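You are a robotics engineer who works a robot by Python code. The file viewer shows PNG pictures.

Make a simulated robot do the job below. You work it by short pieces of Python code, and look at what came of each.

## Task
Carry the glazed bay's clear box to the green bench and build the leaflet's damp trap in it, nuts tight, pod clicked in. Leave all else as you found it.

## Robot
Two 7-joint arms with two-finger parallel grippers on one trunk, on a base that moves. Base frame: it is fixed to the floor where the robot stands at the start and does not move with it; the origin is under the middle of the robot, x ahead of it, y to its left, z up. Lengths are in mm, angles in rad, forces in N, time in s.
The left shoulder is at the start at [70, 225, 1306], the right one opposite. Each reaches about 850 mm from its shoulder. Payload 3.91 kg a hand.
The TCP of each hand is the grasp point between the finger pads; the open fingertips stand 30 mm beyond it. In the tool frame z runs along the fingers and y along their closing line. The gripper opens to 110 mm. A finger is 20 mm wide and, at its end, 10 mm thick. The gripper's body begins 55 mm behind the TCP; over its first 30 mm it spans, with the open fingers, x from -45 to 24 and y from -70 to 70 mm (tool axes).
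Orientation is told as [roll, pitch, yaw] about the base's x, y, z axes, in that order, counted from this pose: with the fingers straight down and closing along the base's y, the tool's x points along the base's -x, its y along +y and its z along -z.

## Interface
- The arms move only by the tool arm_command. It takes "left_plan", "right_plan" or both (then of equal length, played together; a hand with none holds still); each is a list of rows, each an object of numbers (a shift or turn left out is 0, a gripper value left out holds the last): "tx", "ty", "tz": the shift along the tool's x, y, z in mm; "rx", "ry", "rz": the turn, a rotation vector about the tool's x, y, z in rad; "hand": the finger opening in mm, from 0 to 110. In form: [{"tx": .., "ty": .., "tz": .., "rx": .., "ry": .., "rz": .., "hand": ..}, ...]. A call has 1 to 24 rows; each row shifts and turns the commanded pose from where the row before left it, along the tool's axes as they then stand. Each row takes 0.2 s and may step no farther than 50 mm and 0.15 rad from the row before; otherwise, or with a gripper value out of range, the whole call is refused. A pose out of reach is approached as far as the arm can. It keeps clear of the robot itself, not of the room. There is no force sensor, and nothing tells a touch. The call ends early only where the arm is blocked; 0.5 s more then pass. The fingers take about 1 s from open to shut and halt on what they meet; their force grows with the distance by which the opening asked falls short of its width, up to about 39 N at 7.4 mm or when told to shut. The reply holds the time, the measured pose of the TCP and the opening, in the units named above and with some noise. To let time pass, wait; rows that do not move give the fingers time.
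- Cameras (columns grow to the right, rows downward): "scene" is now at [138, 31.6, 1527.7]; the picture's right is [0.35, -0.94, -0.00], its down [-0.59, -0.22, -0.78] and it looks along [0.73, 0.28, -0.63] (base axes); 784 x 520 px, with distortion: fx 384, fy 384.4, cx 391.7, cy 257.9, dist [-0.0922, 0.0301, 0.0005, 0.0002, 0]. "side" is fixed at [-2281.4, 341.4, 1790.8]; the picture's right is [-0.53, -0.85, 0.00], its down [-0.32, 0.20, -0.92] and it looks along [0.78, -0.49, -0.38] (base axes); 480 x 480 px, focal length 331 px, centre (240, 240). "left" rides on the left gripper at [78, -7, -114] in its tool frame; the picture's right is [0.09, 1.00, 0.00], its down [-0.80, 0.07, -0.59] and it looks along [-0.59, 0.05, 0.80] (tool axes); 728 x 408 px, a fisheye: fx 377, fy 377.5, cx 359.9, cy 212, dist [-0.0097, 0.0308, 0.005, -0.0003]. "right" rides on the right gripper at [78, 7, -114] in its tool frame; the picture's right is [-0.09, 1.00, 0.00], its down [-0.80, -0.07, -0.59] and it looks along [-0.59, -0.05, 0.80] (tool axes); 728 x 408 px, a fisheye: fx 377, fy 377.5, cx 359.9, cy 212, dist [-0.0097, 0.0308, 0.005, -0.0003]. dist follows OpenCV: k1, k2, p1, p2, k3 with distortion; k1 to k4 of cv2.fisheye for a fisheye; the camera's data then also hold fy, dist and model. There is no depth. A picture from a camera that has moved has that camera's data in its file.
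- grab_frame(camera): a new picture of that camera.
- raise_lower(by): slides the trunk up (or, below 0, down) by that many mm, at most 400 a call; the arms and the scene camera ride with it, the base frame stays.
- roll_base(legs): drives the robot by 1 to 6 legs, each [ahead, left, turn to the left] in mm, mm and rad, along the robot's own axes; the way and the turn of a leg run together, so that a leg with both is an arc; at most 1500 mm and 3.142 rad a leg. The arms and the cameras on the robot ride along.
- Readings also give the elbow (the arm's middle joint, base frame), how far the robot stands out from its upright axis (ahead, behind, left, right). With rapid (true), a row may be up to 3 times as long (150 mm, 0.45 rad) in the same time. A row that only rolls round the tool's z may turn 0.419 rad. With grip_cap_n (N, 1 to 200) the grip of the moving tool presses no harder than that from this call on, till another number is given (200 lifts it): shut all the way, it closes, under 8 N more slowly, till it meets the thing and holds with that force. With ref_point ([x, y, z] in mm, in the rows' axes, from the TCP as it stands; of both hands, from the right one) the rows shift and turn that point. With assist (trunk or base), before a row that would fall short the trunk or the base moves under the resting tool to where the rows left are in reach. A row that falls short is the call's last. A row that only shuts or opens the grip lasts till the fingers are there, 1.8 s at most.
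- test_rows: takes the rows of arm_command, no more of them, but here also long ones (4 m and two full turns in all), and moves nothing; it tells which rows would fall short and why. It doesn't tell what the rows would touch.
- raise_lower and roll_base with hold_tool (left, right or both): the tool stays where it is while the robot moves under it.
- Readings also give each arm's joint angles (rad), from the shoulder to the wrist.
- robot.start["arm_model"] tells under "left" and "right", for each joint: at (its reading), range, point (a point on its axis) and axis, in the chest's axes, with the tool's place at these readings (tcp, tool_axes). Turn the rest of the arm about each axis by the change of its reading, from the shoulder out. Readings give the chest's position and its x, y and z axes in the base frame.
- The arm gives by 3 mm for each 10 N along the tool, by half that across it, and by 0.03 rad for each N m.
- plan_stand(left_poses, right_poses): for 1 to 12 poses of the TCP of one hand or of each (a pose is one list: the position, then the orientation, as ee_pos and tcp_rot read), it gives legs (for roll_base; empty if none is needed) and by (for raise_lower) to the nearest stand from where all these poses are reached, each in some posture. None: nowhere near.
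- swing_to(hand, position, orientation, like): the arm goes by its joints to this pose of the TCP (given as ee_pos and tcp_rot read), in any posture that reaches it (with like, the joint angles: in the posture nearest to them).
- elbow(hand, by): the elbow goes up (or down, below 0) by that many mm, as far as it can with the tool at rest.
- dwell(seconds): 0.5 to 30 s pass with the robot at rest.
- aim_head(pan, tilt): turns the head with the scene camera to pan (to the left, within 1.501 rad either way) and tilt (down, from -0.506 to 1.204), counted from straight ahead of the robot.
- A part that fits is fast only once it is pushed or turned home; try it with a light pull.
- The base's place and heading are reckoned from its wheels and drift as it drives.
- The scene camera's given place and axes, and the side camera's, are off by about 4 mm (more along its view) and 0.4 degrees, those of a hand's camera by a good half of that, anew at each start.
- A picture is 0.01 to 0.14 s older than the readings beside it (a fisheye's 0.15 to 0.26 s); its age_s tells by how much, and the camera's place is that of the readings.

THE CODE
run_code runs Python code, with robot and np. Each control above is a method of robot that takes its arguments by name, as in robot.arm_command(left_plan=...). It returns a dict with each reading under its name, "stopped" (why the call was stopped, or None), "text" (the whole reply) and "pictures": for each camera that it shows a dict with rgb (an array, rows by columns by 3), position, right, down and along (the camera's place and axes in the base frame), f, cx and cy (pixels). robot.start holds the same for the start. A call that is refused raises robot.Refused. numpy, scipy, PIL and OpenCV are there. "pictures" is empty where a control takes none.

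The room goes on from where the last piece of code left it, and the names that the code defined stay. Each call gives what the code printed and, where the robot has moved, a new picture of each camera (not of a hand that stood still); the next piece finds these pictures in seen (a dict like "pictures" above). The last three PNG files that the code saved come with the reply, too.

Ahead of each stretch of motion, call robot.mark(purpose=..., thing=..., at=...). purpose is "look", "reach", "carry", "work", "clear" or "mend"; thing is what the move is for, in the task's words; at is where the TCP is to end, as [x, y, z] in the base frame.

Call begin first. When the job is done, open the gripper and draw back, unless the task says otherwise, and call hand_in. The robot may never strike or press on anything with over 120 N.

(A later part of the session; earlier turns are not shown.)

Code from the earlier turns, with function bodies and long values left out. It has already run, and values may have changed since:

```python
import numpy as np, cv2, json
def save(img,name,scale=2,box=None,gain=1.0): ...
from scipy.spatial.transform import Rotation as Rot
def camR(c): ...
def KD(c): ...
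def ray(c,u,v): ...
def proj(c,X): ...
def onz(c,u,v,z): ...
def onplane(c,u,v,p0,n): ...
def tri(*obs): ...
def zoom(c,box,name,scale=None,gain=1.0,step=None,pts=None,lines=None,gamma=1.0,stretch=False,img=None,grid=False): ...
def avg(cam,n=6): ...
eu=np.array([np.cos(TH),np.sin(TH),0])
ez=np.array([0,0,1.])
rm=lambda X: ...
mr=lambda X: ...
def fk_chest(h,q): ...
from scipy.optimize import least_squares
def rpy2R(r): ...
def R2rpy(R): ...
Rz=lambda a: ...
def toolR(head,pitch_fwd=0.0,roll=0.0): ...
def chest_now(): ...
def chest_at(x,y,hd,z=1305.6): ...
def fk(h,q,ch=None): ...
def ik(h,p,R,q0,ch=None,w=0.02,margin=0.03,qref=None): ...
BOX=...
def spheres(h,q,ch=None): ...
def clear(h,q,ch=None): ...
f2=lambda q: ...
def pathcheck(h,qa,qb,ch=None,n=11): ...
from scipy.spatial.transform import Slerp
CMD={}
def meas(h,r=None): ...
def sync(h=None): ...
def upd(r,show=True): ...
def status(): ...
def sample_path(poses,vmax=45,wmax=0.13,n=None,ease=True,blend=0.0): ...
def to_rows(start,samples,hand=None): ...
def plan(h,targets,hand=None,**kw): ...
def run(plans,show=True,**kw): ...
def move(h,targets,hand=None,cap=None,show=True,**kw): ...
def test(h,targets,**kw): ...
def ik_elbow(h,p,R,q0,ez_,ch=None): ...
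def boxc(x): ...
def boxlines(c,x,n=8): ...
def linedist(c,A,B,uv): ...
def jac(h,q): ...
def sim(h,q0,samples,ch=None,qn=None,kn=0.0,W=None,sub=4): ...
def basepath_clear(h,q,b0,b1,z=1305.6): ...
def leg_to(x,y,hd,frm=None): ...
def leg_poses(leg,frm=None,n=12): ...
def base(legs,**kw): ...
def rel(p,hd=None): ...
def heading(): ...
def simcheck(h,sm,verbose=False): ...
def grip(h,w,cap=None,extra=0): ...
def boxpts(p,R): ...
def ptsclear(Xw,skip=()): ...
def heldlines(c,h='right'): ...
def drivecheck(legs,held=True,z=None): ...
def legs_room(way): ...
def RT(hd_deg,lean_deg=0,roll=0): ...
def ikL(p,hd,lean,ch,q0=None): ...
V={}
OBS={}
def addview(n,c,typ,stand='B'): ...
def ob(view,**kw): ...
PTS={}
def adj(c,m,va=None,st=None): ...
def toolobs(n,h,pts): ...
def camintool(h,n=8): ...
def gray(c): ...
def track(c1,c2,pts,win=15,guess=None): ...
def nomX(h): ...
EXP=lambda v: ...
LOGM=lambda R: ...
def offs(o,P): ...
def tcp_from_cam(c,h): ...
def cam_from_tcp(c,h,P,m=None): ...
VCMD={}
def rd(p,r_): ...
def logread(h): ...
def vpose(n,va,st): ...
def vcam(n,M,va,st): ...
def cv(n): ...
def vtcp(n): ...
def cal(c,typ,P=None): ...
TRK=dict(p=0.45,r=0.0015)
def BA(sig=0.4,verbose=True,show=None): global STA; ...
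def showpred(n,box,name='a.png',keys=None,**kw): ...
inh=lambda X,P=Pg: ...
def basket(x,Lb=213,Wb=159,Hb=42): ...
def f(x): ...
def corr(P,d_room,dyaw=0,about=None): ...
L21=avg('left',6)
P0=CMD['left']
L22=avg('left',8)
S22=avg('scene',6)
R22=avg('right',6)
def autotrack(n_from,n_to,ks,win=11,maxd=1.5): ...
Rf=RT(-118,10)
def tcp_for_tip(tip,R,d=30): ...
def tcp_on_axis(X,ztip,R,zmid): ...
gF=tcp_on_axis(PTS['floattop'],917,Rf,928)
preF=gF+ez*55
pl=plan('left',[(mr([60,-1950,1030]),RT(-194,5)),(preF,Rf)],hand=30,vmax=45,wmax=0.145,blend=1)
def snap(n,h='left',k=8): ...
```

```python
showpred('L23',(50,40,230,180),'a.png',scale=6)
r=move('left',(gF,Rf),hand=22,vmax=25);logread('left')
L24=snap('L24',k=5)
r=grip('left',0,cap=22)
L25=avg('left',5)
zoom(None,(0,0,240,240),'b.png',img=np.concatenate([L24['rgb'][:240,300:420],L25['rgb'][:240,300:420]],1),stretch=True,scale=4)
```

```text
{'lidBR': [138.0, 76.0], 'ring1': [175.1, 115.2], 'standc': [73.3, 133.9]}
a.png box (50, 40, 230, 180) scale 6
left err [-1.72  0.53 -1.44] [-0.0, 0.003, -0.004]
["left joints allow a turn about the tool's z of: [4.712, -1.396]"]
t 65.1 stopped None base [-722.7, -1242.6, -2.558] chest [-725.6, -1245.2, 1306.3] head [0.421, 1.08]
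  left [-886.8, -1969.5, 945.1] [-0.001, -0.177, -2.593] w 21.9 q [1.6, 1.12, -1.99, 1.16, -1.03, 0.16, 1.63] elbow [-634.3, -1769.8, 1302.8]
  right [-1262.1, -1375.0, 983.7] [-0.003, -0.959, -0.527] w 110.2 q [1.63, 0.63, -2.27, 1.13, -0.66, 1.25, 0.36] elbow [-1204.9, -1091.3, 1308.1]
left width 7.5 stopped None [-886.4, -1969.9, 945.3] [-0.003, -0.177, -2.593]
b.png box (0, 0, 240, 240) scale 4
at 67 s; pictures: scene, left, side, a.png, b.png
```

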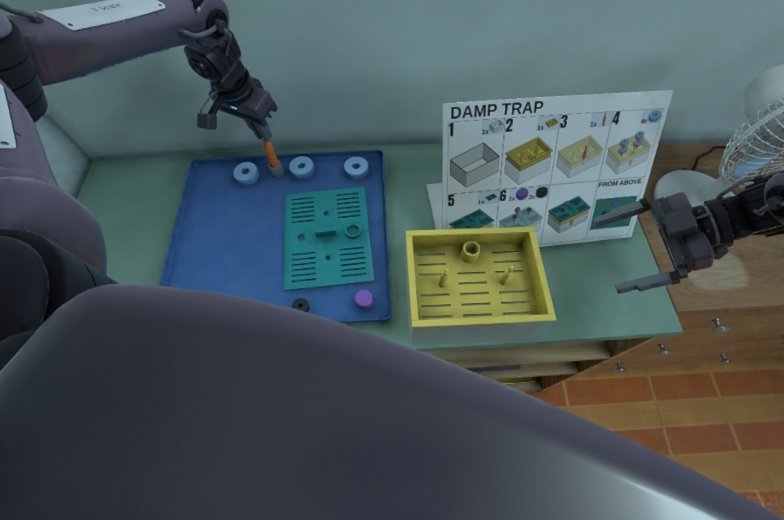

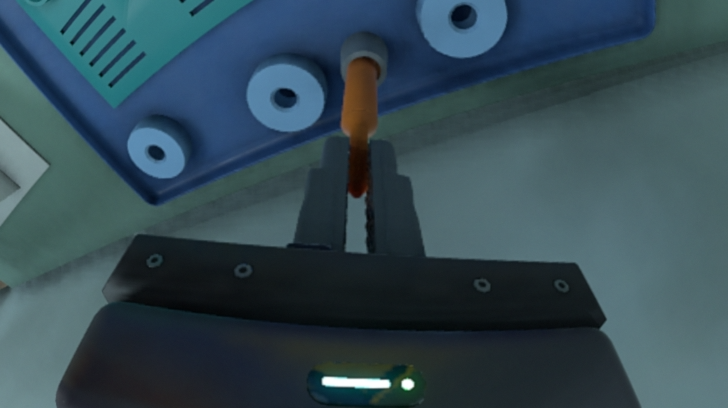

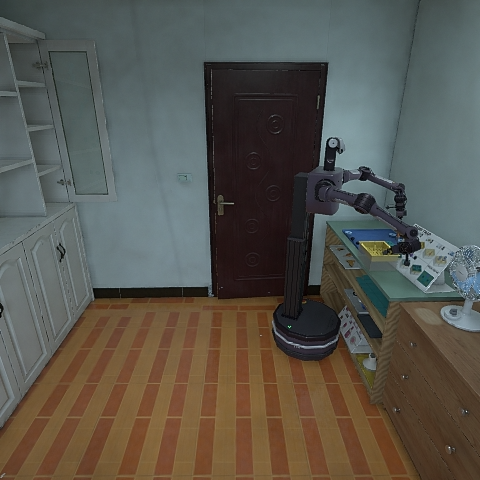

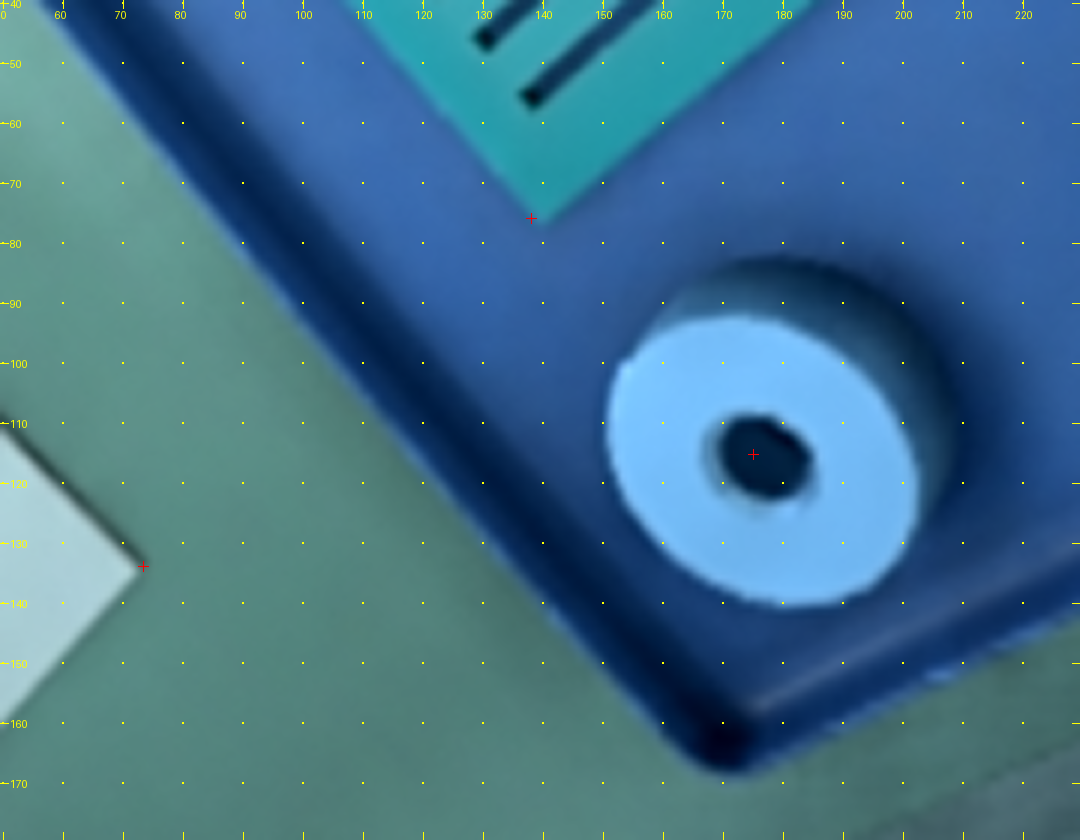

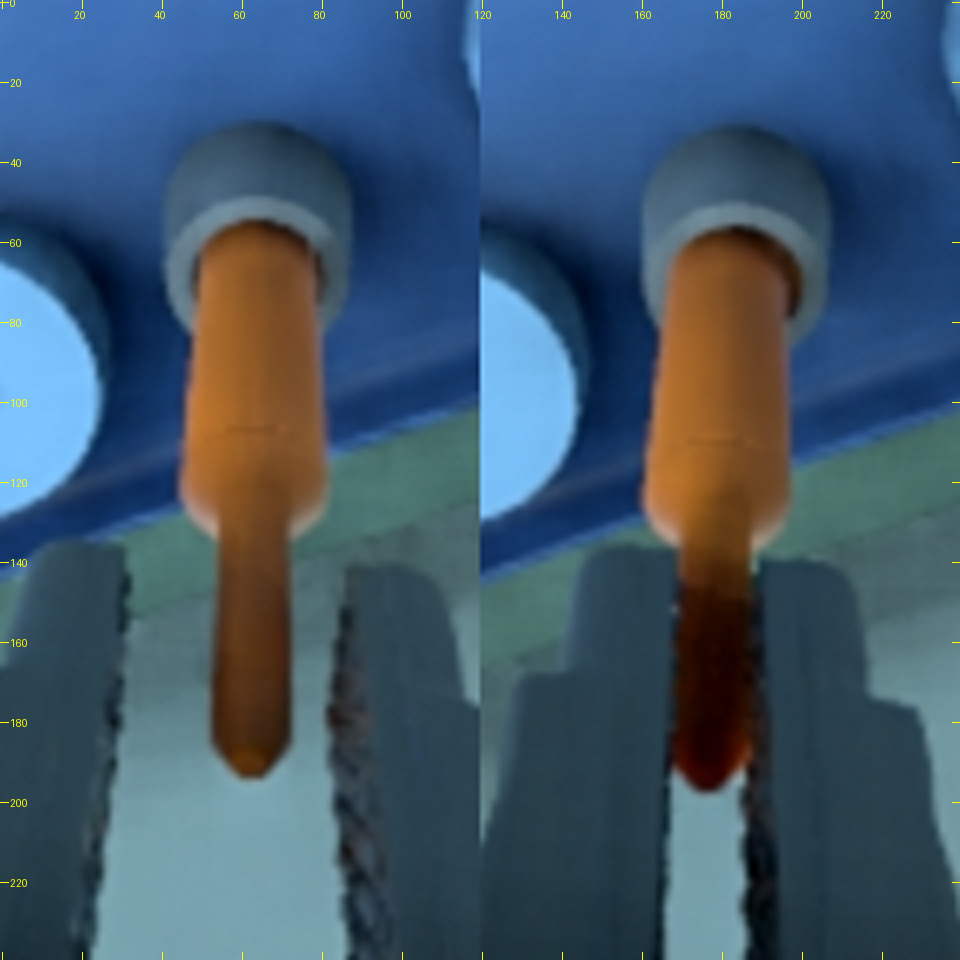

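```python
ob('L23',ring2=(294,64.5),floattop=(357.5,113),ring1=(176.4,116.4),lidBR=(139.8,77.2),standc=(73.3,134))
P0=CMD['left'];Rp=RT(-135,10)
fb=P0[1].T@(np.r_[tcp_for_tip(P0[0],P0[1],-30)[:2],0]*0+np.r_[PTS['floattop'][:2],804.5]-P0[0]);fb[1]=0;print(fb)
tp=np.r_[PTS['k_tube'][:2],916]-Rp@fb;print(rm(tp))
up=P0[0]+ez*50
sm=sample_path([P0,(up,P0[1])],n=3,ease=False)+sample_path([(up,P0[1]),(up+ez*60+mr([-50,40,0]),RT(-121,10)),(tp+ez*22+mr([70,-45,0]),RT(-132,10)),(tp,Rp)],vmax=42,blend=1)
rows=to_rows(P0,sm);simcheck('left',sm);print(len(rows),robot.test_rows(left_plan=rows)['text'])
robot.mark(purpose='carry',thing='orange float',at=(tp-ez*111).tolist())
r=run({'left':(rows,sm)});logread('left')
L26=snap('L26');R26=snap('R26','right');S26=snap('S26','scene')
showpred('L26',(290,0,440,210),'a.png',scale=5,keys=['k_tube','k_pL','k_pR'])
showpred('R26',(260,90,380,270),'b.png',scale=6,keys=['k_tube','k_pL','k_pR'])
showpred('S26',(430,160,530,290),'c.png',scale=8,keys=['k_tube','k_pL','k_pR'])
```

```text
[ 21.45   0.   140.45]
[ -168.06 -1875.26  1058.04]
left sim end [1.76, 0.41, -1.75, 1.79, -1.34, -0.01, 2.63] miss 0.0 clear (21, 'backwall', 22) elbow [ -833.06 -1705.35  1356.29]
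17 every row is in reach
left err [-0.89 -1.47  2.46] [-0.002, -0.003, 0.003]
["left joints allow a turn about the tool's z of: [5.934, -0.349]"]
t 71.2 stopped None base [-722.7, -1242.6, -2.558] chest [-727.0, -1243.2, 1307.8] head [0.421, 1.08]
  left [-1093.9, -1534.5, 1060.5] [0.003, -0.172, -2.884] w 7.5 q [1.9, 0.39, -1.9, 1.83, -1.22, 0.08, 2.69] elbow [-832.1, -1696.7, 1390.1]
  right [-1263.2, -1372.2, 983.5] [-0.003, -0.96, -0.526] w 110.2 q [1.63, 0.63, -2.27, 1.12, -0.66, 1.25, 0.36] elbow [-1204.4, -1090.1, 1310.5]
{'k_tube': [361.6, 43.1]}
a.png box (290, 0, 440, 210) scale 5
{'k_tube': [303.6, 120.7], 'k_pL': [362.1, 150.6], 'k_pR': [356.3, 135.4]}
b.png box (260, 90, 380, 270) scale 6
{'k_tube': [470.4, 248.0], 'k_pL': [444.7, 269.5], 'k_pR': [510.5, 266.5]}
c.png box (430, 160, 530, 290) scale 8
at 71 s; pictures: scene, left, side, a.png, b.png, c.png
```

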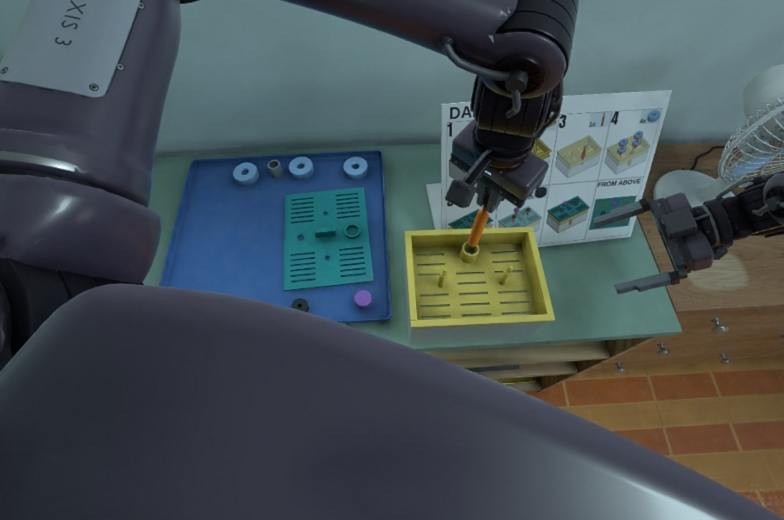

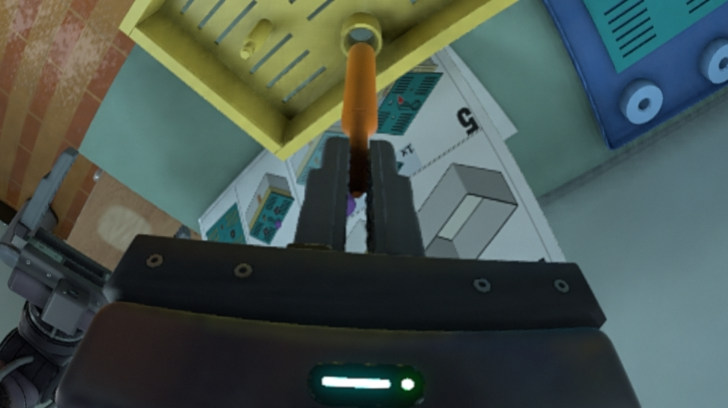

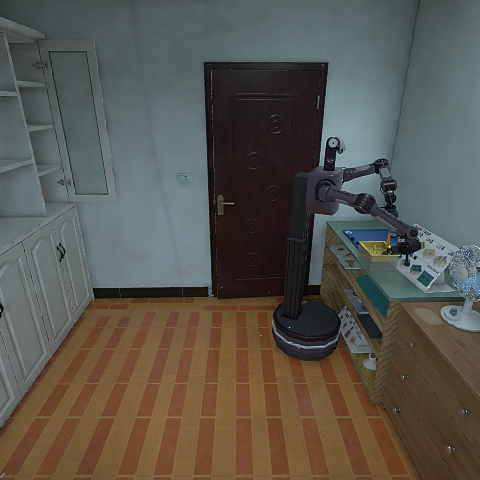

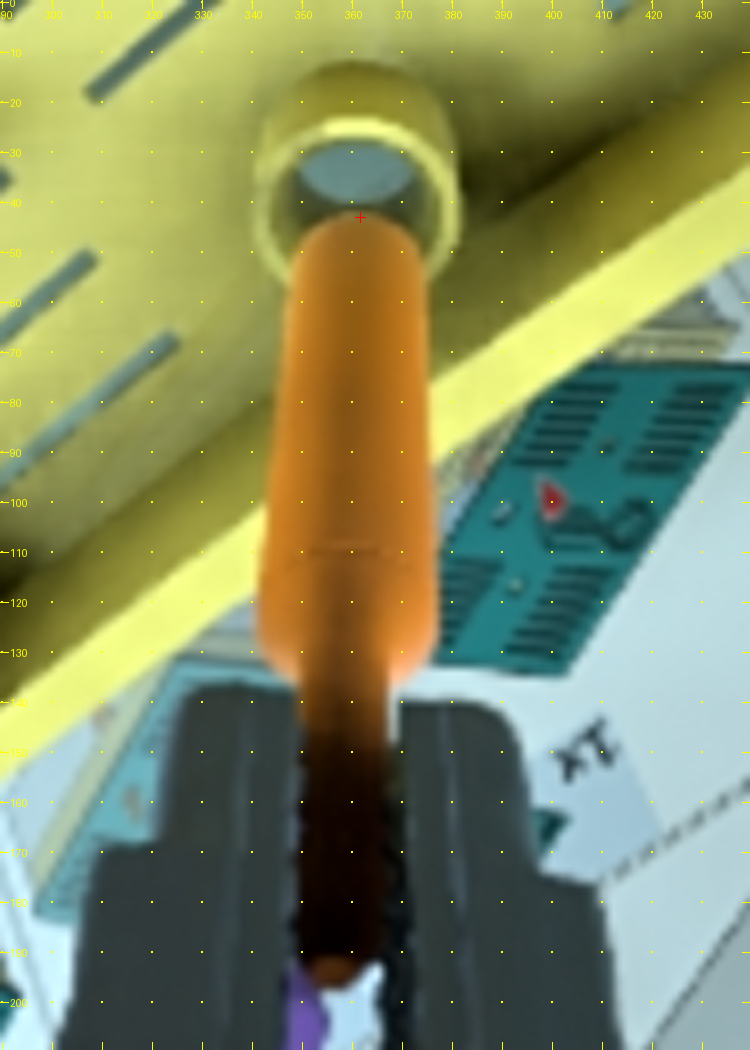

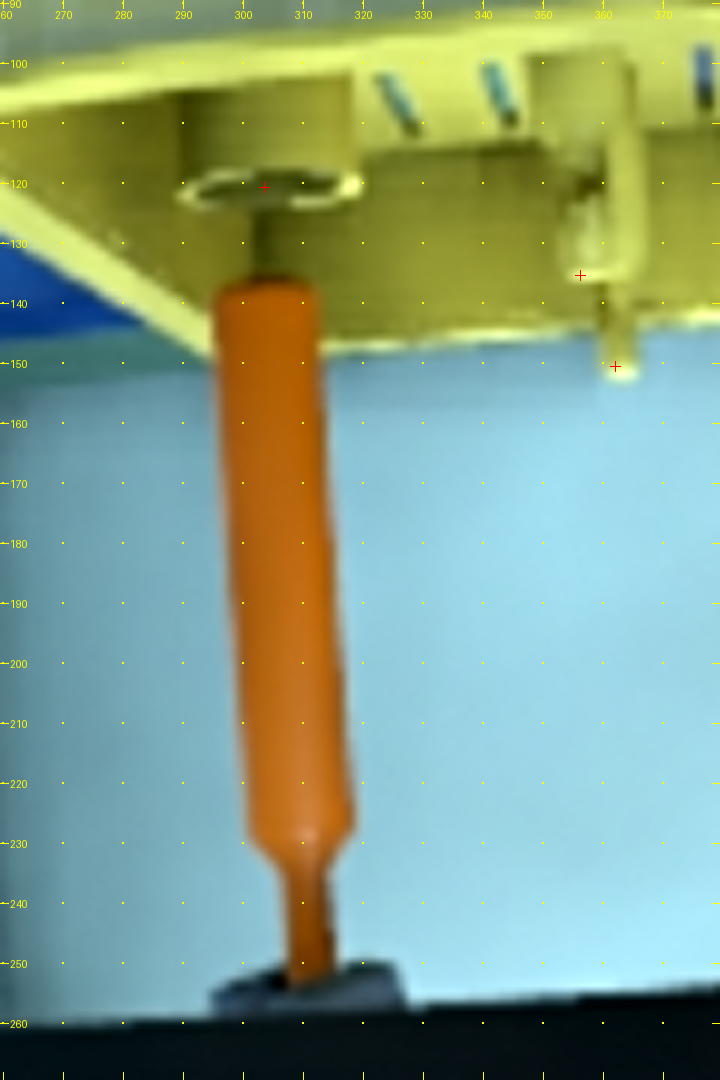

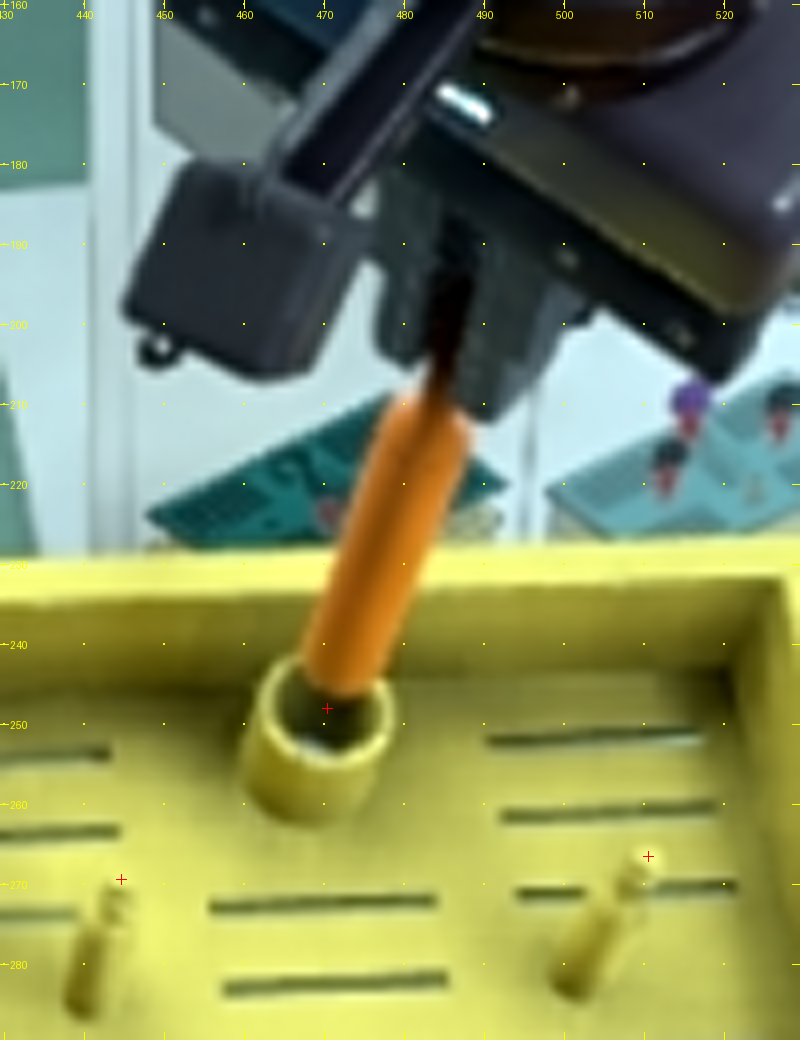

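```python
ob('L26',k_tube=(361.3,42.3));ob('R26',k_tube=(304.5,121),k_pL=(362.8,151.3),k_pR=(357,135.8));ob('S26',k_tube=(470.1,248.1),k_pR=(510.5,266.7))
ob('L24',floattop=(362.3,190))
BA(show=['k_p','k_t'])
def fitaxis(obs,z0,z1,x0):
    def f(x):
        A=mr([x[0],x[1],z0]);B=mr([x[2],x[3],z1]);return [linedist(cv(n),A-(B-A)*.1,B+(B-A)*.1,(u,v)) for n,u,v in obs]
    s=least_squares(f,[*x0,*x0]);print('axis',s.x,s.fun);return s.x
ax=fitaxis([('L26',361.4,60),('L26',359.3,120),('R26',304,145),('R26',309.4,220),('S26',472.8,240.5),('S26',481.5,218)],918,1003,[-170,-1877])
print('tube',rm(PTS['k_tube']),'bottom z',rm(onplane(cv('R26'),303.8,136.5,mr([ax[0]-8,0,0]),eu)))
```

```text
left cmd offset applied [-0.43 -0.21  0.25] [-0.05  0.21 -0.16]
right cmd offset applied [-0.18  0.21  0.09] [-0.1  -0.19 -0.14]
scene [-3.56  1.06  2.28] [-0.2  -0.1  -0.26] sd [1.48 1.4  0.97] [0.11 0.11 0.06]
left [ 1.08  0.3  -1.68] [-0.2  0.  -0.1] sd [0.37 0.39 0.56] [0.09 0.08 0.07]
right [ 3.33 -0.    1.87] [-0.07  0.3   0.12] sd [0.41 0.39 0.73] [0.09 0.08 0.1 ]
S7 rms 0.35 [] ('va', [0.0, -0.05, 0.01]) 
L7 rms 0.38 [] ('va', [-1.06, 0.68, 0.14]) 
R7 rms 0.42 [] ('va', [0.97, 0.16, 0.15]) 
S10 rms 0.32 [] ('va', [0.05, -0.06, 0.04]) 
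L9 rms 0.31 [] ('va', [0.14, 0.57, 0.53]) ('trk', [0.41, -0.28, 0.32], [-1.82, -0.03, 1.93])
R13 rms 0.67 [('leafBL', [1.41, -0.77])] ('va', [-0.85, 1.07, -0.18]) ('trk', [0.34, -0.33, 0.07], [-1.76, -0.34, -0.77])
S13 rms 0.57 [('leafBL', [-0.02, -1.04])] ('va', [-0.01, 0.0, 0.01]) 
L14 rms 0.32 [] ('va', [0.09, -1.33, 0.96]) ('trk', [0.15, -0.13, -2.0], [-0.26, 0.64, 5.34])
S14 rms 0.22 [] ('va', [0.01, 0.0, 0.02]) 
L15 rms 0.16 [] ('va', [-0.44, -0.55, 0.45]) ('trk', [-0.21, 0.57, 1.86], [3.44, 0.02, -1.8])
R18 rms 0.23 [] ('va', [0.59, -0.25, -0.8]) ('trk', [-0.3, 0.13, -0.49], [-0.63, 0.3, -1.28])
S18 rms 0.54 [('lidBR', [-0.73, 0.83])] ('va', [-0.01, 0.06, -0.08]) 
L18 rms 0.39 [] ('va', [-0.3, -0.03, -0.7]) ('trk', [1.65, -0.81, 0.38], [0.23, -0.89, 1.7])
L22 rms 0.17 [] ('va', [-0.24, -0.25, -0.73]) ('trk', [0.83, 0.34, 0.11], [2.42, -1.63, 0.71])
S22 rms 0.29 [('lidFR', [0.77, 0.91])] ('va', [-0.0, 0.04, -0.01]) 
R22 rms 0.08 [] ('va', [0.54, 0.0, -0.15]) ('trk', [-0.34, 0.48, -0.17], [-1.24, -0.79, -0.71])
L23 rms 0.18 [] ('va', [0.56, 0.26, 0.46]) ('trk', [-0.23, -1.14, 0.26], [-0.13, -0.82, -0.37])
L24 rms 0.13 [] ('va', [0.78, 0.59, -0.89]) ('trk', [-1.3, 1.67, 0.06], [-0.18, 2.2, 0.66])
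L26 rms 0.22 [] ('va', [-0.22, -0.47, -0.93]) ('trk', [-1.56, -0.39, 2.18], [-2.6, -0.04, 2.57])
R26 rms 0.14 [] ('va', [0.47, -0.95, -0.4]) ('trk', [-0.96, 0.61, -0.1], [-0.65, -0.93, -1.03])
S26 rms 0.19 [] ('va', [-0.03, -0.0, 0.01]) 
fing rms 1.85 [('left', [1.27, -0.86]), ('left', [1.22, 1.6]), ('left', [-0.48, -1.47]), ('left', [-1.02, 1.37]), ('left', [1.61, -0.46]), ('left', [-0.01, -1.39]), ('right', [0.48, -1.29]), ('right', [1.26, 2.6]), ('right', [-1.55, 2.07]), ('right', [1.63, -0.49]), ('right', [-1.98, 0.82])]  
k_pR [ -225.16 -1824.38   931.35] [0.51 0.44 0.57]
k_pL [ -115.6  -1823.71   929.54] [0.47 0.42 0.67]
k_tube [ -170.19 -1877.44   901.83] [0.45 0.41 0.65]
axis [ -170.85 -1878.98  -171.08 -1878.68] [-0.12  0.02 -0.05  0.01  0.27 -0.05]
tube [ -170.19 -1877.44   901.83] bottom z [ -178.85 -1877.24   919.04]
at 71 s; pictures: none, as the robot has not moved
```

```python
P0=CMD['left'];P1=corr(P0,[0.7,1.5,-10]);P2=corr(P1,[0,0,-20]);P3=corr(P1,[0,0,-98]);P4=corr(P1,[0,0,-104])
sm=sample_path([P0,P1],n=2,ease=False)+sample_path([P1,P2],n=2,ease=False)+sample_path([P2,P3],n=4,ease=False)+sample_path([P3,P4],n=2,ease=False)
r=run({'left':(to_rows(P0,sm),sm)})
L27=avg('left',5);R27=avg('right',5)
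zoom(L27,(270,0,460,230),'a.png',stretch=True,scale=4,grid=True);zoom(R27,(250,0,400,190),'b.png',stretch=True,scale=5,grid=True)
```

```text
left err [-0.06 -0.32  2.08] [-0.007, -0.001, 0.002]
["left joints allow a turn about the tool's z of: [5.934, -0.524]"]
t 73.6 stopped None base [-722.7, -1242.6, -2.558] chest [-726.2, -1242.5, 1308.8] head [0.421, 1.08]
  left [-1092.1, -1532.6, 946.4] [0.007, -0.175, -2.886] w 7.5 q [1.68, 0.32, -2.04, 1.73, -1.04, -0.12, 2.63] elbow [-854.5, -1689.9, 1331.4]
  right [-1262.7, -1371.9, 983.8] [-0.005, -0.96, -0.526] w 110.2 q [1.63, 0.63, -2.27, 1.12, -0.66, 1.25, 0.36] elbow [-1206.3, -1093.3, 1311.1]
a.png box (270, 0, 460, 230) scale 4
b.png box (250, 0, 400, 190) scale 5
at 74 s; pictures: scene, left, side, a.png, b.png
```

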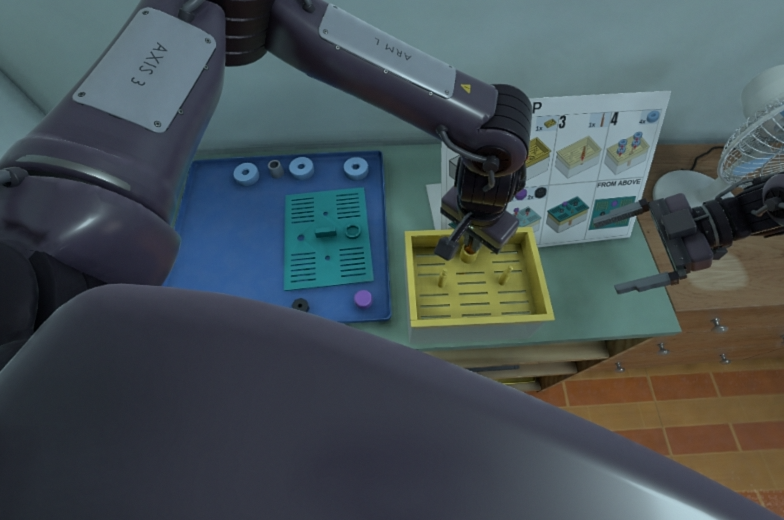

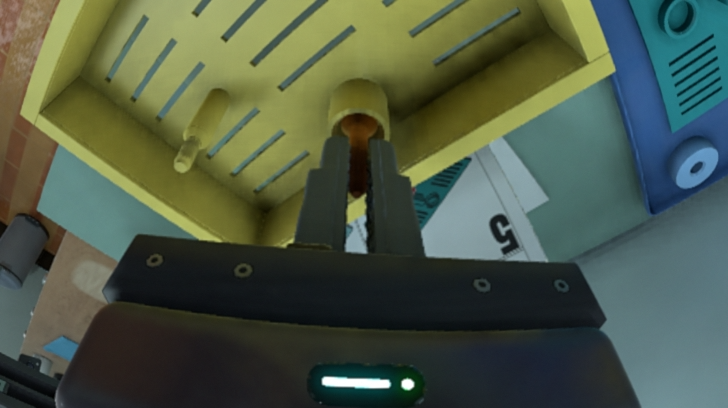

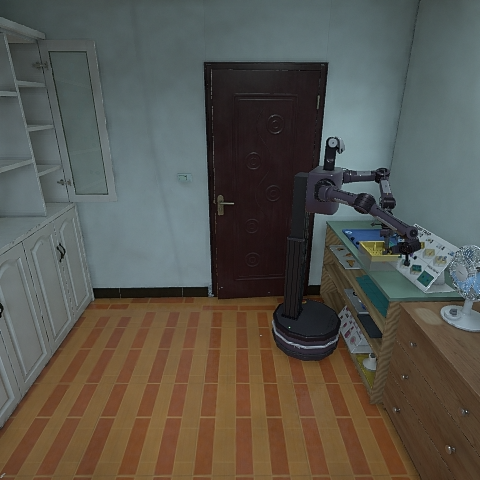

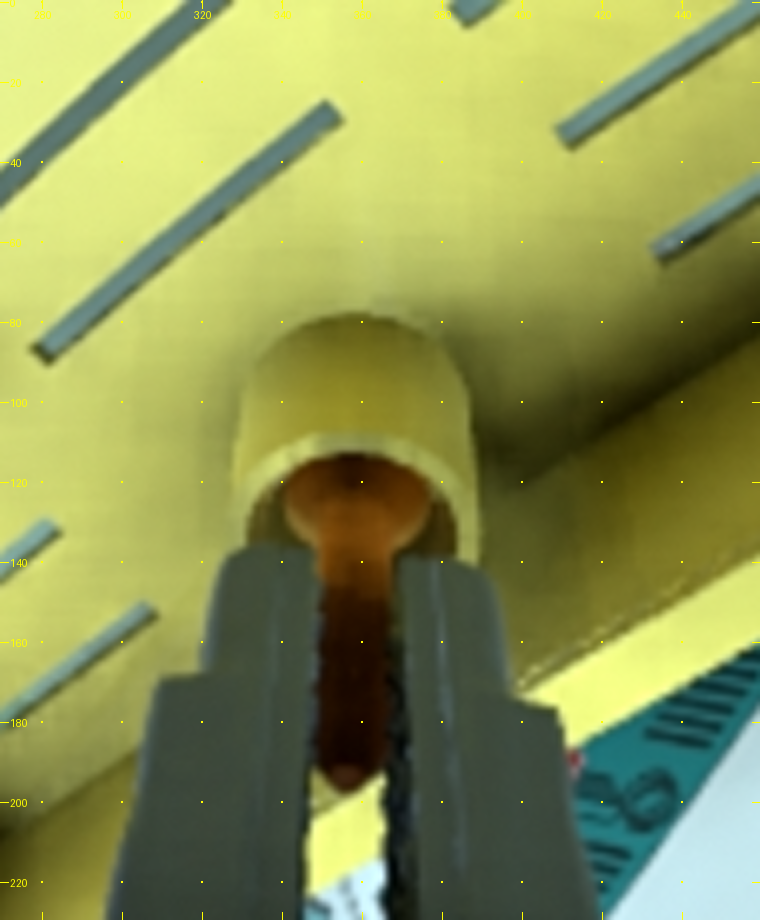

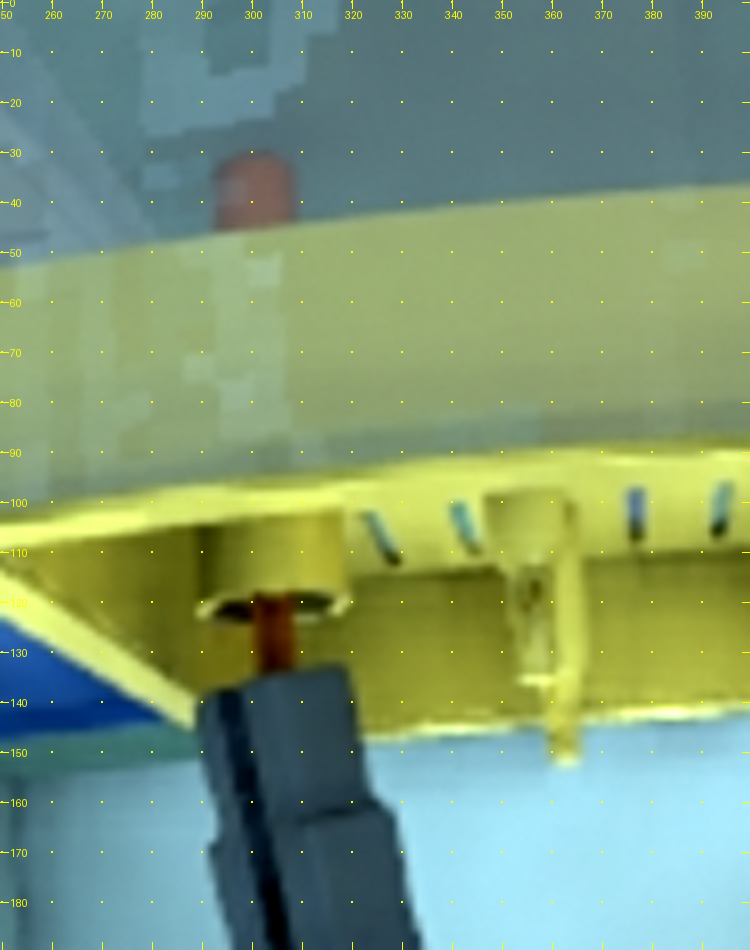

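```python
robot.mark(purpose='clear',thing='orange float',at=(CMD['left'][0]+ez*55).tolist())
r=grip('left',22)
RING_PRE=42
def goto_ring(k,Rr_,via,h0):
    g=tcp_on_axis(PTS[k],808.3,Rr_,814);pre=g+ez*RING_PRE
    P0=CMD['left']
    sm=sample_path([P0]+via+[(pre,Rr_)],vmax=45,wmax=0.145,blend=1)
    hand=[h0 if p[2]<via[0][0][2]-8 and i<4 else 70 for i,(p,_) in enumerate(sm)]
    rows=to_rows(P0,sm,hand);simcheck('left',sm+sample_path([(pre,Rr_),(g,Rr_)]));print(len(rows),robot.test_rows(left_plan=rows)['text'],hand)
    print([rm(p).round().tolist() for p,_ in sm])
    robot.mark(purpose='reach',thing='blue ring',at=g.tolist())
    run({'left':(rows,sm)});logread('left');return g
P0=CMD['left']
g=goto_ring('ring1',Rf,[(P0[0]+ez*55,P0[1]),(mr([-10,-1975,1000]),RT(-125,10))],22)
L28=snap('L28');showpred('L28',(200,0,520,260),'a.png',scale=4)
```

```text
left width 22.8 stopped None [-1092.6, -1532.6, 943.9] [0.001, -0.179, -2.886]
left sim end [1.42, 0.56, -2.22, 0.87, -0.73, 0.25, 2.06] miss 0.0 clear (2, 'bench', 26) elbow [ -792.61 -1728.8   1257.11]
12 every row is in reach [22, 70, 70, 70, 70, 70, 70, 70, 70, 70, 70, 70]
[[-168.0, -1874.0, 970.0], [-168.0, -1874.0, 999.0], [-149.0, -1882.0, 1000.0], [-107.0, -1903.0, 1000.0], [-57.0, -1932.0, 1000.0], [-18.0, -1964.0, 1000.0], [2.0, -1996.0, 997.0], [19.0, -2027.0, 982.0], [33.0, -2060.0, 958.0], [43.0, -2094.0, 927.0], [47.0, -2125.0, 896.0], [47.0, -2142.0, 880.0]]
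Traceback (most recent call last):
  File "code67", line 15, in <module>
    g=goto_ring('ring1',Rf,[(P0[0]+ez*55,P0[1]),(mr([-10,-1975,1000]),RT(-125,10))],22)
  File "code67", line 13, in goto_ring
    run({'left':(rows,sm)});logread('left');return g
    ~~~^^^^^^^^^^^^^^^^^^^^
  File "code10", line 60, in run
    r=robot.arm_command(**{h+'_plan':v[i:i+sz] for h,v in full.items()},**kw);upd(r,False)
Refused: row 5 steps farther than a row can; nothing moved
at 75 s; pictures: scene, left, side
```

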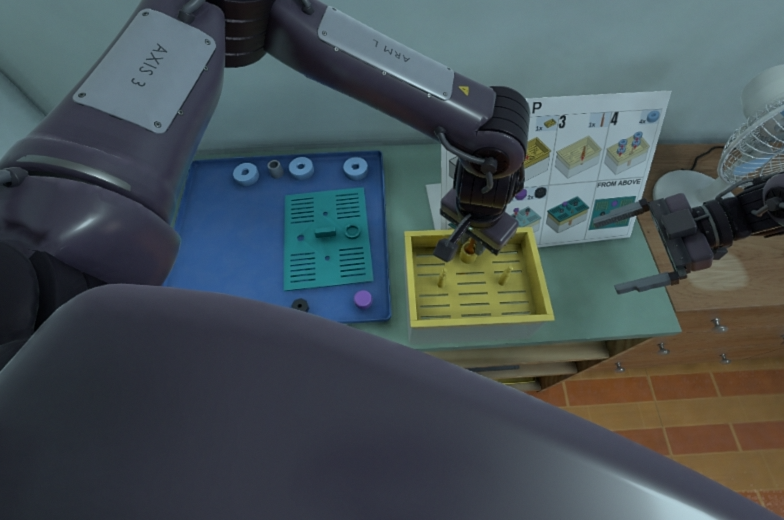

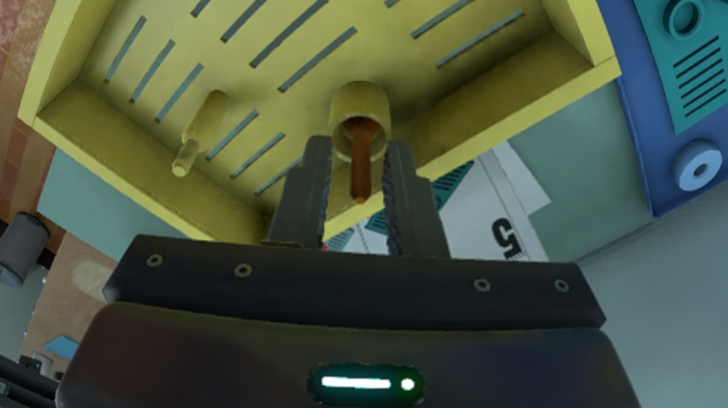

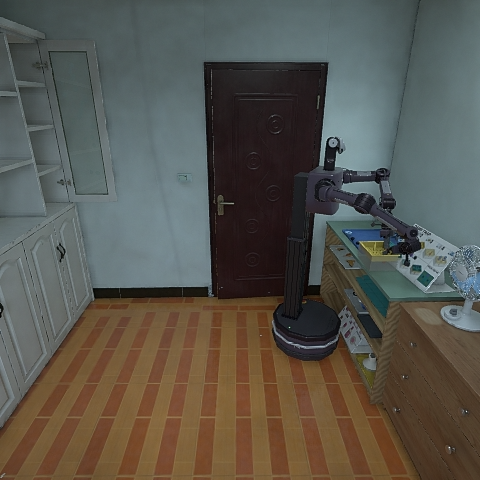

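```python
def smooth(poses,vmax=46,wmax=0.14,rad=45,e0=(0.4,0.8),e1=(0.3,0.6,0.9)):
    ps=np.array([p for p,_ in poses],float);Rs=Rot.from_matrix([R for _,R in poses]);n=len(ps)
    def P(s):
        i=min(int(s),n-2);return ps[i]+(ps[i+1]-ps[i])*(s-i)
    Ls=np.maximum(np.linalg.norm(np.diff(ps,axis=0),axis=1),1e-6);ss=np.linspace(0,n-1,200*(n-1)+1);pp=np.array([P(s) for s in ss])
    for i in range(1,n-1):
        a=min(rad/Ls[i-1],0.5);b=min(rad/Ls[i],0.5);m=(ss>=i-a)&(ss<=i+b);t=np.where(ss[m]<i,(ss[m]-(i-a))/a/2,0.5+(ss[m]-i)/b/2)[:,None]
        pp[m]=(1-t)**2*P(i-a)+2*t*(1-t)*ps[i]+t**2*P(i+b)
    RR_=Slerp(np.arange(n),Rs)(ss)
    c=np.r_[0,np.cumsum(np.maximum(np.linalg.norm(np.diff(pp,axis=0),axis=1)/vmax,(RR_[:-1].inv()*RR_[1:]).magnitude()/wmax)+1e-9)]
    k=max(0,int(np.ceil(c[-1]-sum(e0)-sum(e1))));w=np.r_[e0,np.ones(k),e1[::-1]]
    tt=np.clip(np.cumsum(w)/w.sum()*c[-1],0,c[-1]);s2=np.interp(tt,c,ss)
    return list(zip(np.array([np.interp(s2,ss,pp[:,j]) for j in range(3)]).T,Slerp(np.arange(n),Rs)(np.clip(s2,0,n-1)).as_matrix()))
def go(h,way,hand=None,check=True,**kw):
    P0=CMD[h];sm=smooth([P0]+way,**kw)
    hv=hand(sm) if callable(hand) else hand
    rows=to_rows(P0,sm,hv)
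    if check: simcheck(h,sm)
    r=run({h:(rows,sm)});logread(h);return r
def goto_ring(k,Rr_,via,h0,zopen):
    g=tcp_on_axis(PTS[k],808.3,Rr_,814);pre=g+ez*RING_PRE
    robot.mark(purpose='reach',thing='blue ring',at=g.tolist())
    def hand(sm):
        i=next(i for i,(p,_) in enumerate(sm) if p[2]>zopen);return [h0]*i+[70]*(len(sm)-i)
    go('left',via+[(pre,Rr_)],hand);return g
P0=CMD['left']
g=goto_ring('ring1',Rf,[(P0[0]+ez*68,P0[1]),(mr([0,-1975,1005]),RT(-125,10))],22,975)
L28=snap('L28');showpred('L28',(200,0,520,260),'a.png',scale=4)
```

```text
left sim end [1.53, 0.62, -2.22, 1.0, -0.8, 0.23, 2.07] miss 0.0 clear (26, 'backwall', 22) elbow [ -778.79 -1739.45  1286.07]
left err [-3.05 -3.49  2.26] [-0.003, -0.001, -0.003]
["left joints allow a turn about the tool's z of: [5.236, -1.396]"]
t 78.1 stopped None base [-722.7, -1242.6, -2.558] chest [-726.6, -1243.7, 1303.8] head [0.421, 1.08]
  left [-1045.9, -1875.4, 882.1] [0.003, -0.175, -2.593] w 69.8 q [1.53, 0.65, -2.17, 1.03, -0.84, 0.19, 2.04] elbow [-767.6, -1742.8, 1283.0]
  right [-1261.4, -1373.0, 983.8] [-0.003, -0.958, -0.526] w 110.2 q [1.64, 0.64, -2.27, 1.13, -0.66, 1.25, 0.36] elbow [-1205.8, -1089.6, 1308.4]
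{'lidBR': [281.2, 30.6], 'ring1': [356.3, 111.9]}
a.png box (200, 0, 520, 260) scale 4
at 78 s; pictures: scene, left, side, a.png
```

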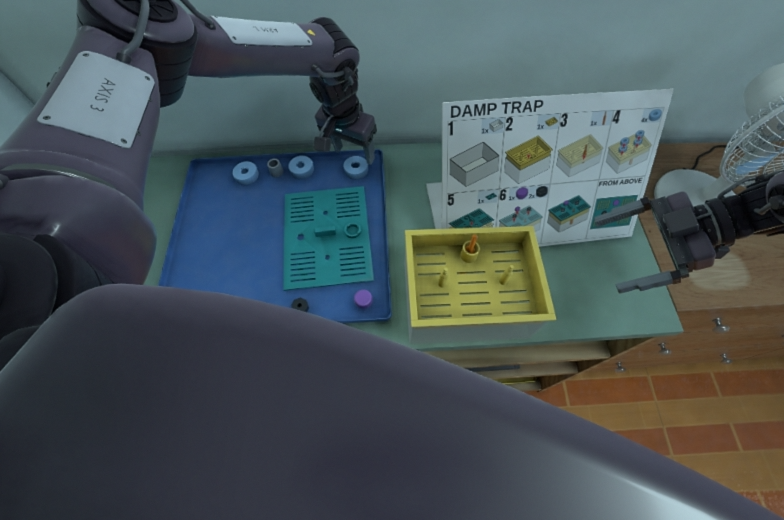

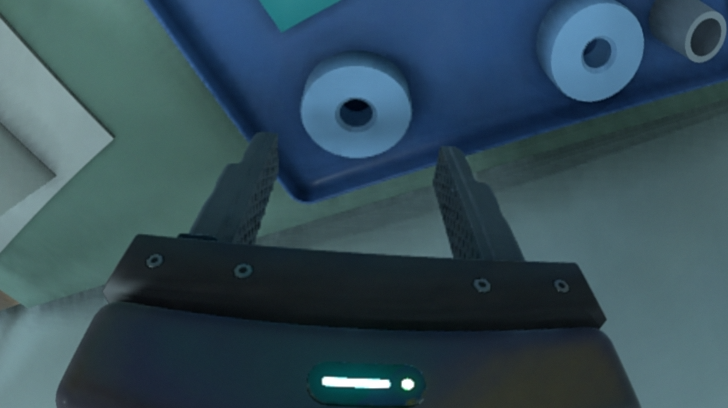

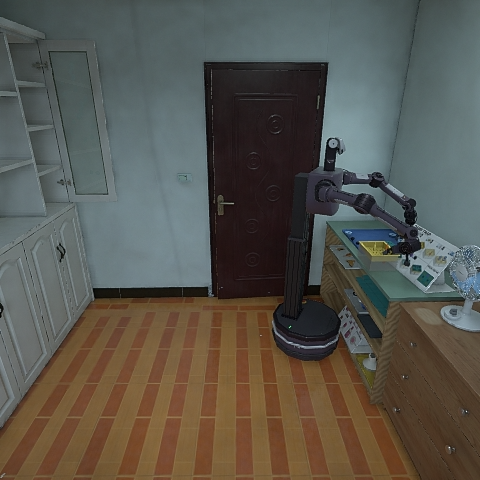

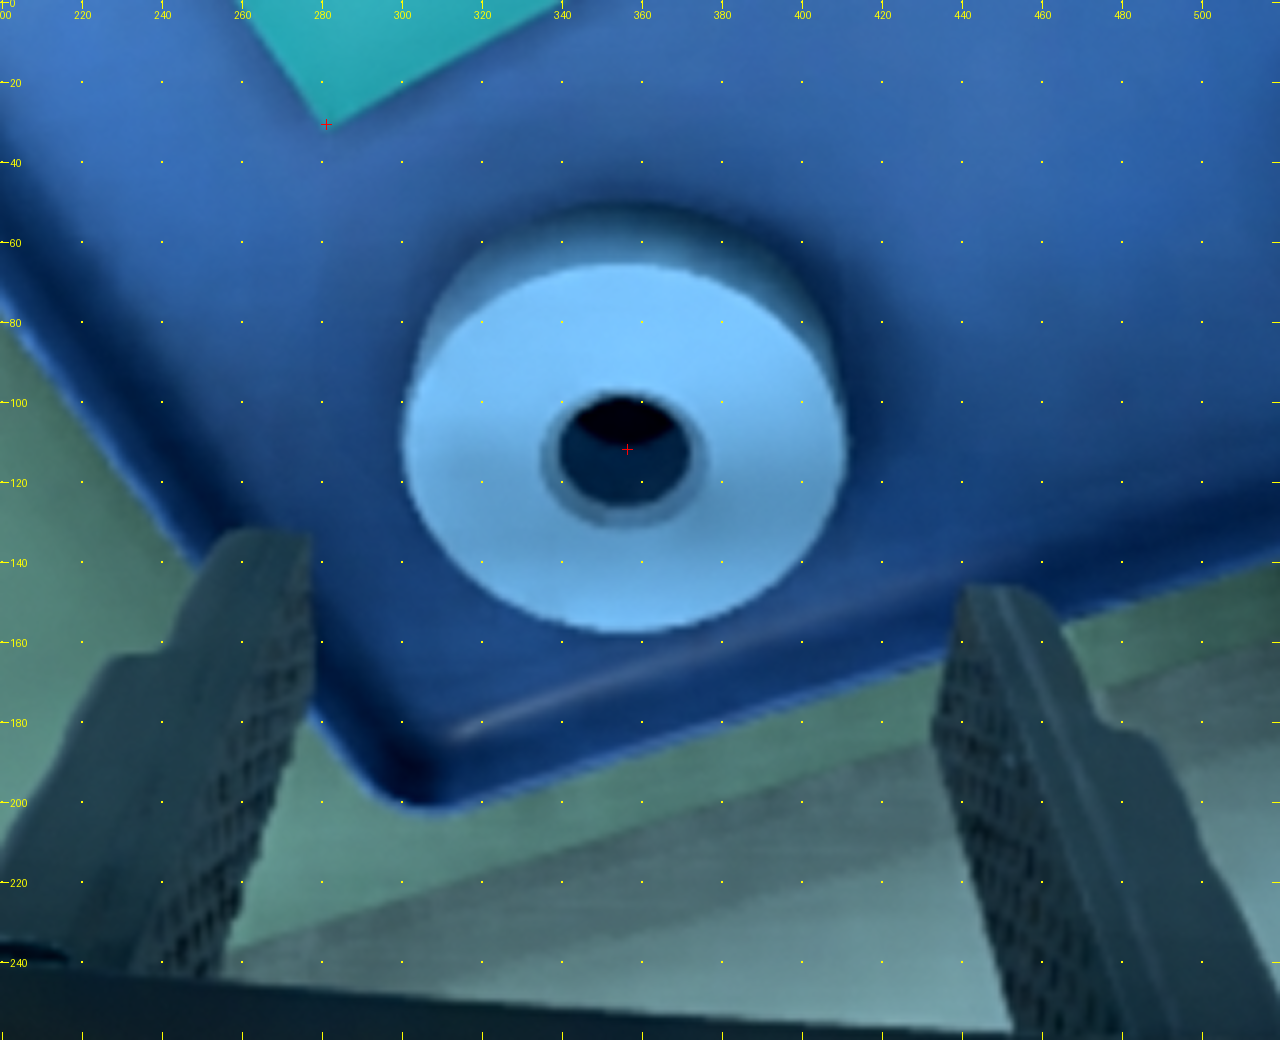

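```python
from scipy.ndimage import map_coordinates,gaussian_filter
def edgefind(img,pts,nrm,rng=5,pol=0):
    "pol +1: brighter outward; -1: darker outward; 0: colour gradient"
    t=np.arange(-rng,rng+.01,0.25);xy=pts[:,None,:]+nrm[:,None,:]*t[None,:,None]
    prof=np.stack([map_coordinates(img[...,k],[xy[...,1],xy[...,0]],order=3,mode='nearest') for k in range(3)],-1)
    g=np.gradient(prof,axis=1)*4
    s=np.linalg.norm(g,axis=2) if pol==0 else pol*g.mean(2)
    i=np.clip(s.argmax(1),1,len(t)-2);j=np.arange(len(i));a,b,c=s[j,i-1],s[j,i],s[j,i+1]
    off=t[i]+0.25*np.clip(0.5*(a-c)/(a-2*b+c-1e-9),-1,1)
    H,W=img.shape[:2];ok=(np.abs(off)<rng-0.5)&(pts[:,0]>3)&(pts[:,0]<W-4)&(pts[:,1]>3)&(pts[:,1]<H-4)
    return pts+nrm*off[:,None],np.where(ok,b,0)
def fitcircle(c,X0,r,free='xy',pol=0,rng=5,keep=None,minq=2.0,n=72,nrm=None,iters=3,quiet=False):
    img=np.stack([gaussian_filter(c['rgb'][...,k].astype(float),0.6) for k in range(3)],-1)
    nz=ez if nrm is None else nrm;e1=np.cross(nz,[0.,1,0]);e1/=np.linalg.norm(e1);e2=np.cross(nz,e1)
    th=np.linspace(0,2*np.pi,n,endpoint=False);U=np.cos(th)[:,None]*e1+np.sin(th)[:,None]*e2
    x=np.r_[X0,r].astype(float);idx=[i for i,k in enumerate('xyzr') if k in free]
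    for it in range(iters):
        p=proj(c,x[:3]+U*x[3]);tg=np.roll(p,-1,0)-np.roll(p,1,0);N=np.c_[tg[:,1],-tg[:,0]];N/=np.linalg.norm(N,axis=1)[:,None]
        if ((p-p.mean(0))*N).sum()<0:N=-N
        q,w=edgefind(img,p,N,rng if it==0 else max(2,rng/2),pol);m=w>minq
        if keep is not None: m&=keep(p)
        def f(y):
            xx=x.copy();xx[idx]=y;return ((proj(c,xx[:3]+U*xx[3])-q)*N).sum(1)[m]
        s=least_squares(f,x[idx],loss='cauchy',f_scale=0.4);x[idx]=s.x
    if not quiet: print('circle',rm(x[:3]),'r',round(x[3],2),'n',m.sum(),'med res',round(float(np.median(np.abs(s.fun))),2),'px',proj(c,x[:3])[0])
    fitcircle.last=(proj(c,x[:3]+np.r_[U,U[:1]]*x[3]),q[m]);return x[:3],x[3]
c=cv('L28')
X1,r1=fitcircle(c,PTS['ring1'],26,'xyr',pol=-1)
X2,r2=fitcircle(c,PTS['ring2'],26,'xyr',pol=-1)
ob('L28',ring1=tuple(proj(c,X1)[0]),ring2=tuple(proj(c,X2)[0]),lidBR=(281.2,32.6),standc=(114.5,138))
TRK.update(p=1.5)
BA(show=['ring'])
c=cv('L28');X1,r1=fitcircle(c,PTS['ring1'],26,'xyr',pol=-1);fitcircle(c,PTS['ring1'],10,'xyr',pol=1,rng=2.5,minq=1);fitcircle(c,PTS['ring1']-ez*2,8,'xyr',pol=1,rng=2.5,minq=1)
```

```text
circle [   43.44 -2147.46   821.6 ] r 27.17 n 69 med res 0.17 px [355.43 114.88]
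circle [  171.19 -2154.24   820.88] r 27.31 n 69 med res 0.11 px [598.98  54.89]
left cmd offset applied [-0.19 -0.23  0.01] [-0.53  0.1  -0.09]
right cmd offset applied [ 0.11 -0.16 -0.  ] [-0.01  0.05 -0.  ]
scene [-3.65  0.89  2.18] [-0.21 -0.09 -0.25] sd [1.5  1.39 0.99] [0.11 0.11 0.06]
left [ 1.2   0.28 -1.76] [-0.2  -0.01 -0.1 ] sd [0.36 0.39 0.57] [0.09 0.08 0.07]
right [ 3.34 -0.05  1.85] [-0.09  0.29  0.12] sd [0.41 0.39 0.74] [0.09 0.08 0.1 ]
S7 rms 0.35 [] ('va', [0.0, -0.05, 0.0]) 
L7 rms 0.38 [] ('va', [-1.09, 0.55, 0.22]) 
R7 rms 0.4 [] ('va', [1.04, 0.19, 0.14]) 
S10 rms 0.32 [] ('va', [0.06, -0.06, 0.03]) 
L9 rms 0.32 [] ('va', [0.08, 0.49, 0.65]) ('trk', [0.54, -0.19, 0.38], [-1.42, -0.21, 1.77])
R13 rms 0.68 [('leafBL', [1.45, -0.76])] ('va', [-0.75, 0.96, -0.23]) ('trk', [0.33, -0.28, -0.0], [-1.74, -0.35, -0.76])
S13 rms 0.56 [('leafBL', [-0.02, -1.02])] ('va', [-0.01, -0.0, 0.01]) 
L14 rms 0.32 [] ('va', [-0.06, -1.31, 1.03]) ('trk', [0.21, 0.13, -2.03], [-0.01, 0.69, 5.28])
S14 rms 0.23 [] ('va', [0.01, -0.0, 0.02]) 
L15 rms 0.16 [] ('va', [-0.6, -0.54, 0.62]) ('trk', [-0.15, 0.88, 1.93], [3.85, -0.05, -1.84])
R18 rms 0.23 [] ('va', [0.59, -0.29, -0.86]) ('trk', [-0.4, 0.24, -0.57], [-0.66, 0.19, -1.29])
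S18 rms 0.56 [('lidBR', [-0.81, 0.88])] ('va', [-0.01, 0.06, -0.08]) 
L18 rms 0.36 [] ('va', [-0.04, -0.15, -0.7]) ('trk', [2.08, -0.72, 0.41], [0.77, -0.81, 1.85])
L22 rms 0.16 [] ('va', [-0.17, -0.29, -0.63]) ('trk', [1.08, 0.5, 0.23], [2.78, -1.72, 0.82])
S22 rms 0.3 [('lidFR', [0.75, 0.91])] ('va', [-0.0, 0.04, 0.0]) 
R22 rms 0.08 [] ('va', [0.42, 0.05, -0.15]) ('trk', [-0.57, 0.69, -0.19], [-1.28, -0.86, -0.75])
L23 rms 0.18 [] ('va', [0.3, 0.27, 0.56]) ('trk', [-0.27, -0.92, 0.15], [0.17, -1.08, -0.63])
L24 rms 0.09 [] ('va', [0.53, 0.62, -0.75]) ('trk', [-1.32, 1.94, -0.0], [0.21, 2.12, 0.73])
L26 rms 0.14 [] ('va', [-0.31, -0.51, -0.5]) ('trk', [-1.47, -0.26, 2.63], [-2.1, -0.31, 2.64])
R26 rms 0.14 [] ('va', [0.16, -0.78, -0.37]) ('trk', [-1.38, 0.94, -0.08], [-0.67, -1.01, -1.04])
S26 rms 0.19 [] ('va', [-0.03, -0.0, 0.01]) 
L28 rms 0.19 [] ('va', [0.77, 0.47, -0.64]) ('trk', [-1.32, -2.43, 1.28], [-1.77, 0.82, 0.15])
fing rms 1.84 [('left', [1.17, -0.75]), ('left', [1.13, 1.68]), ('left', [-0.68, -1.4]), ('left', [-1.21, 1.43]), ('left', [1.45, -0.36]), ('left', [-0.21, -1.3]), ('right', [0.49, -1.33]), ('right', [1.28, 2.54]), ('right', [-1.55, 2.0]), ('right', [1.64, -0.54]), ('right', [-1.98, 0.77])]  
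ringF [  353.12 -1803.86   822.05] [0.52 0.61 0.8 ]
ring1 [   44.29 -2146.03   821.88] [0.6  0.57 0.91]
ring2 [  170.99 -2152.53   821.32] [0.54 0.6  0.9 ]
ring3 [  299.67 -2141.64   821.41] [0.67 0.75 0.93]
circle [   44.14 -2146.08   821.88] r 27.02 n 69 med res 0.15 px [355.42 114.88]
circle [   44.18 -2146.06   821.88] r 10.4 n 52 med res 0.12 px [355.49 114.82]
circle [   44.17 -2146.1    819.88] r 8.12 n 72 med res 0.13 px [355.59 112.79]
at 78 s; pictures: none, as the robot has not moved
```

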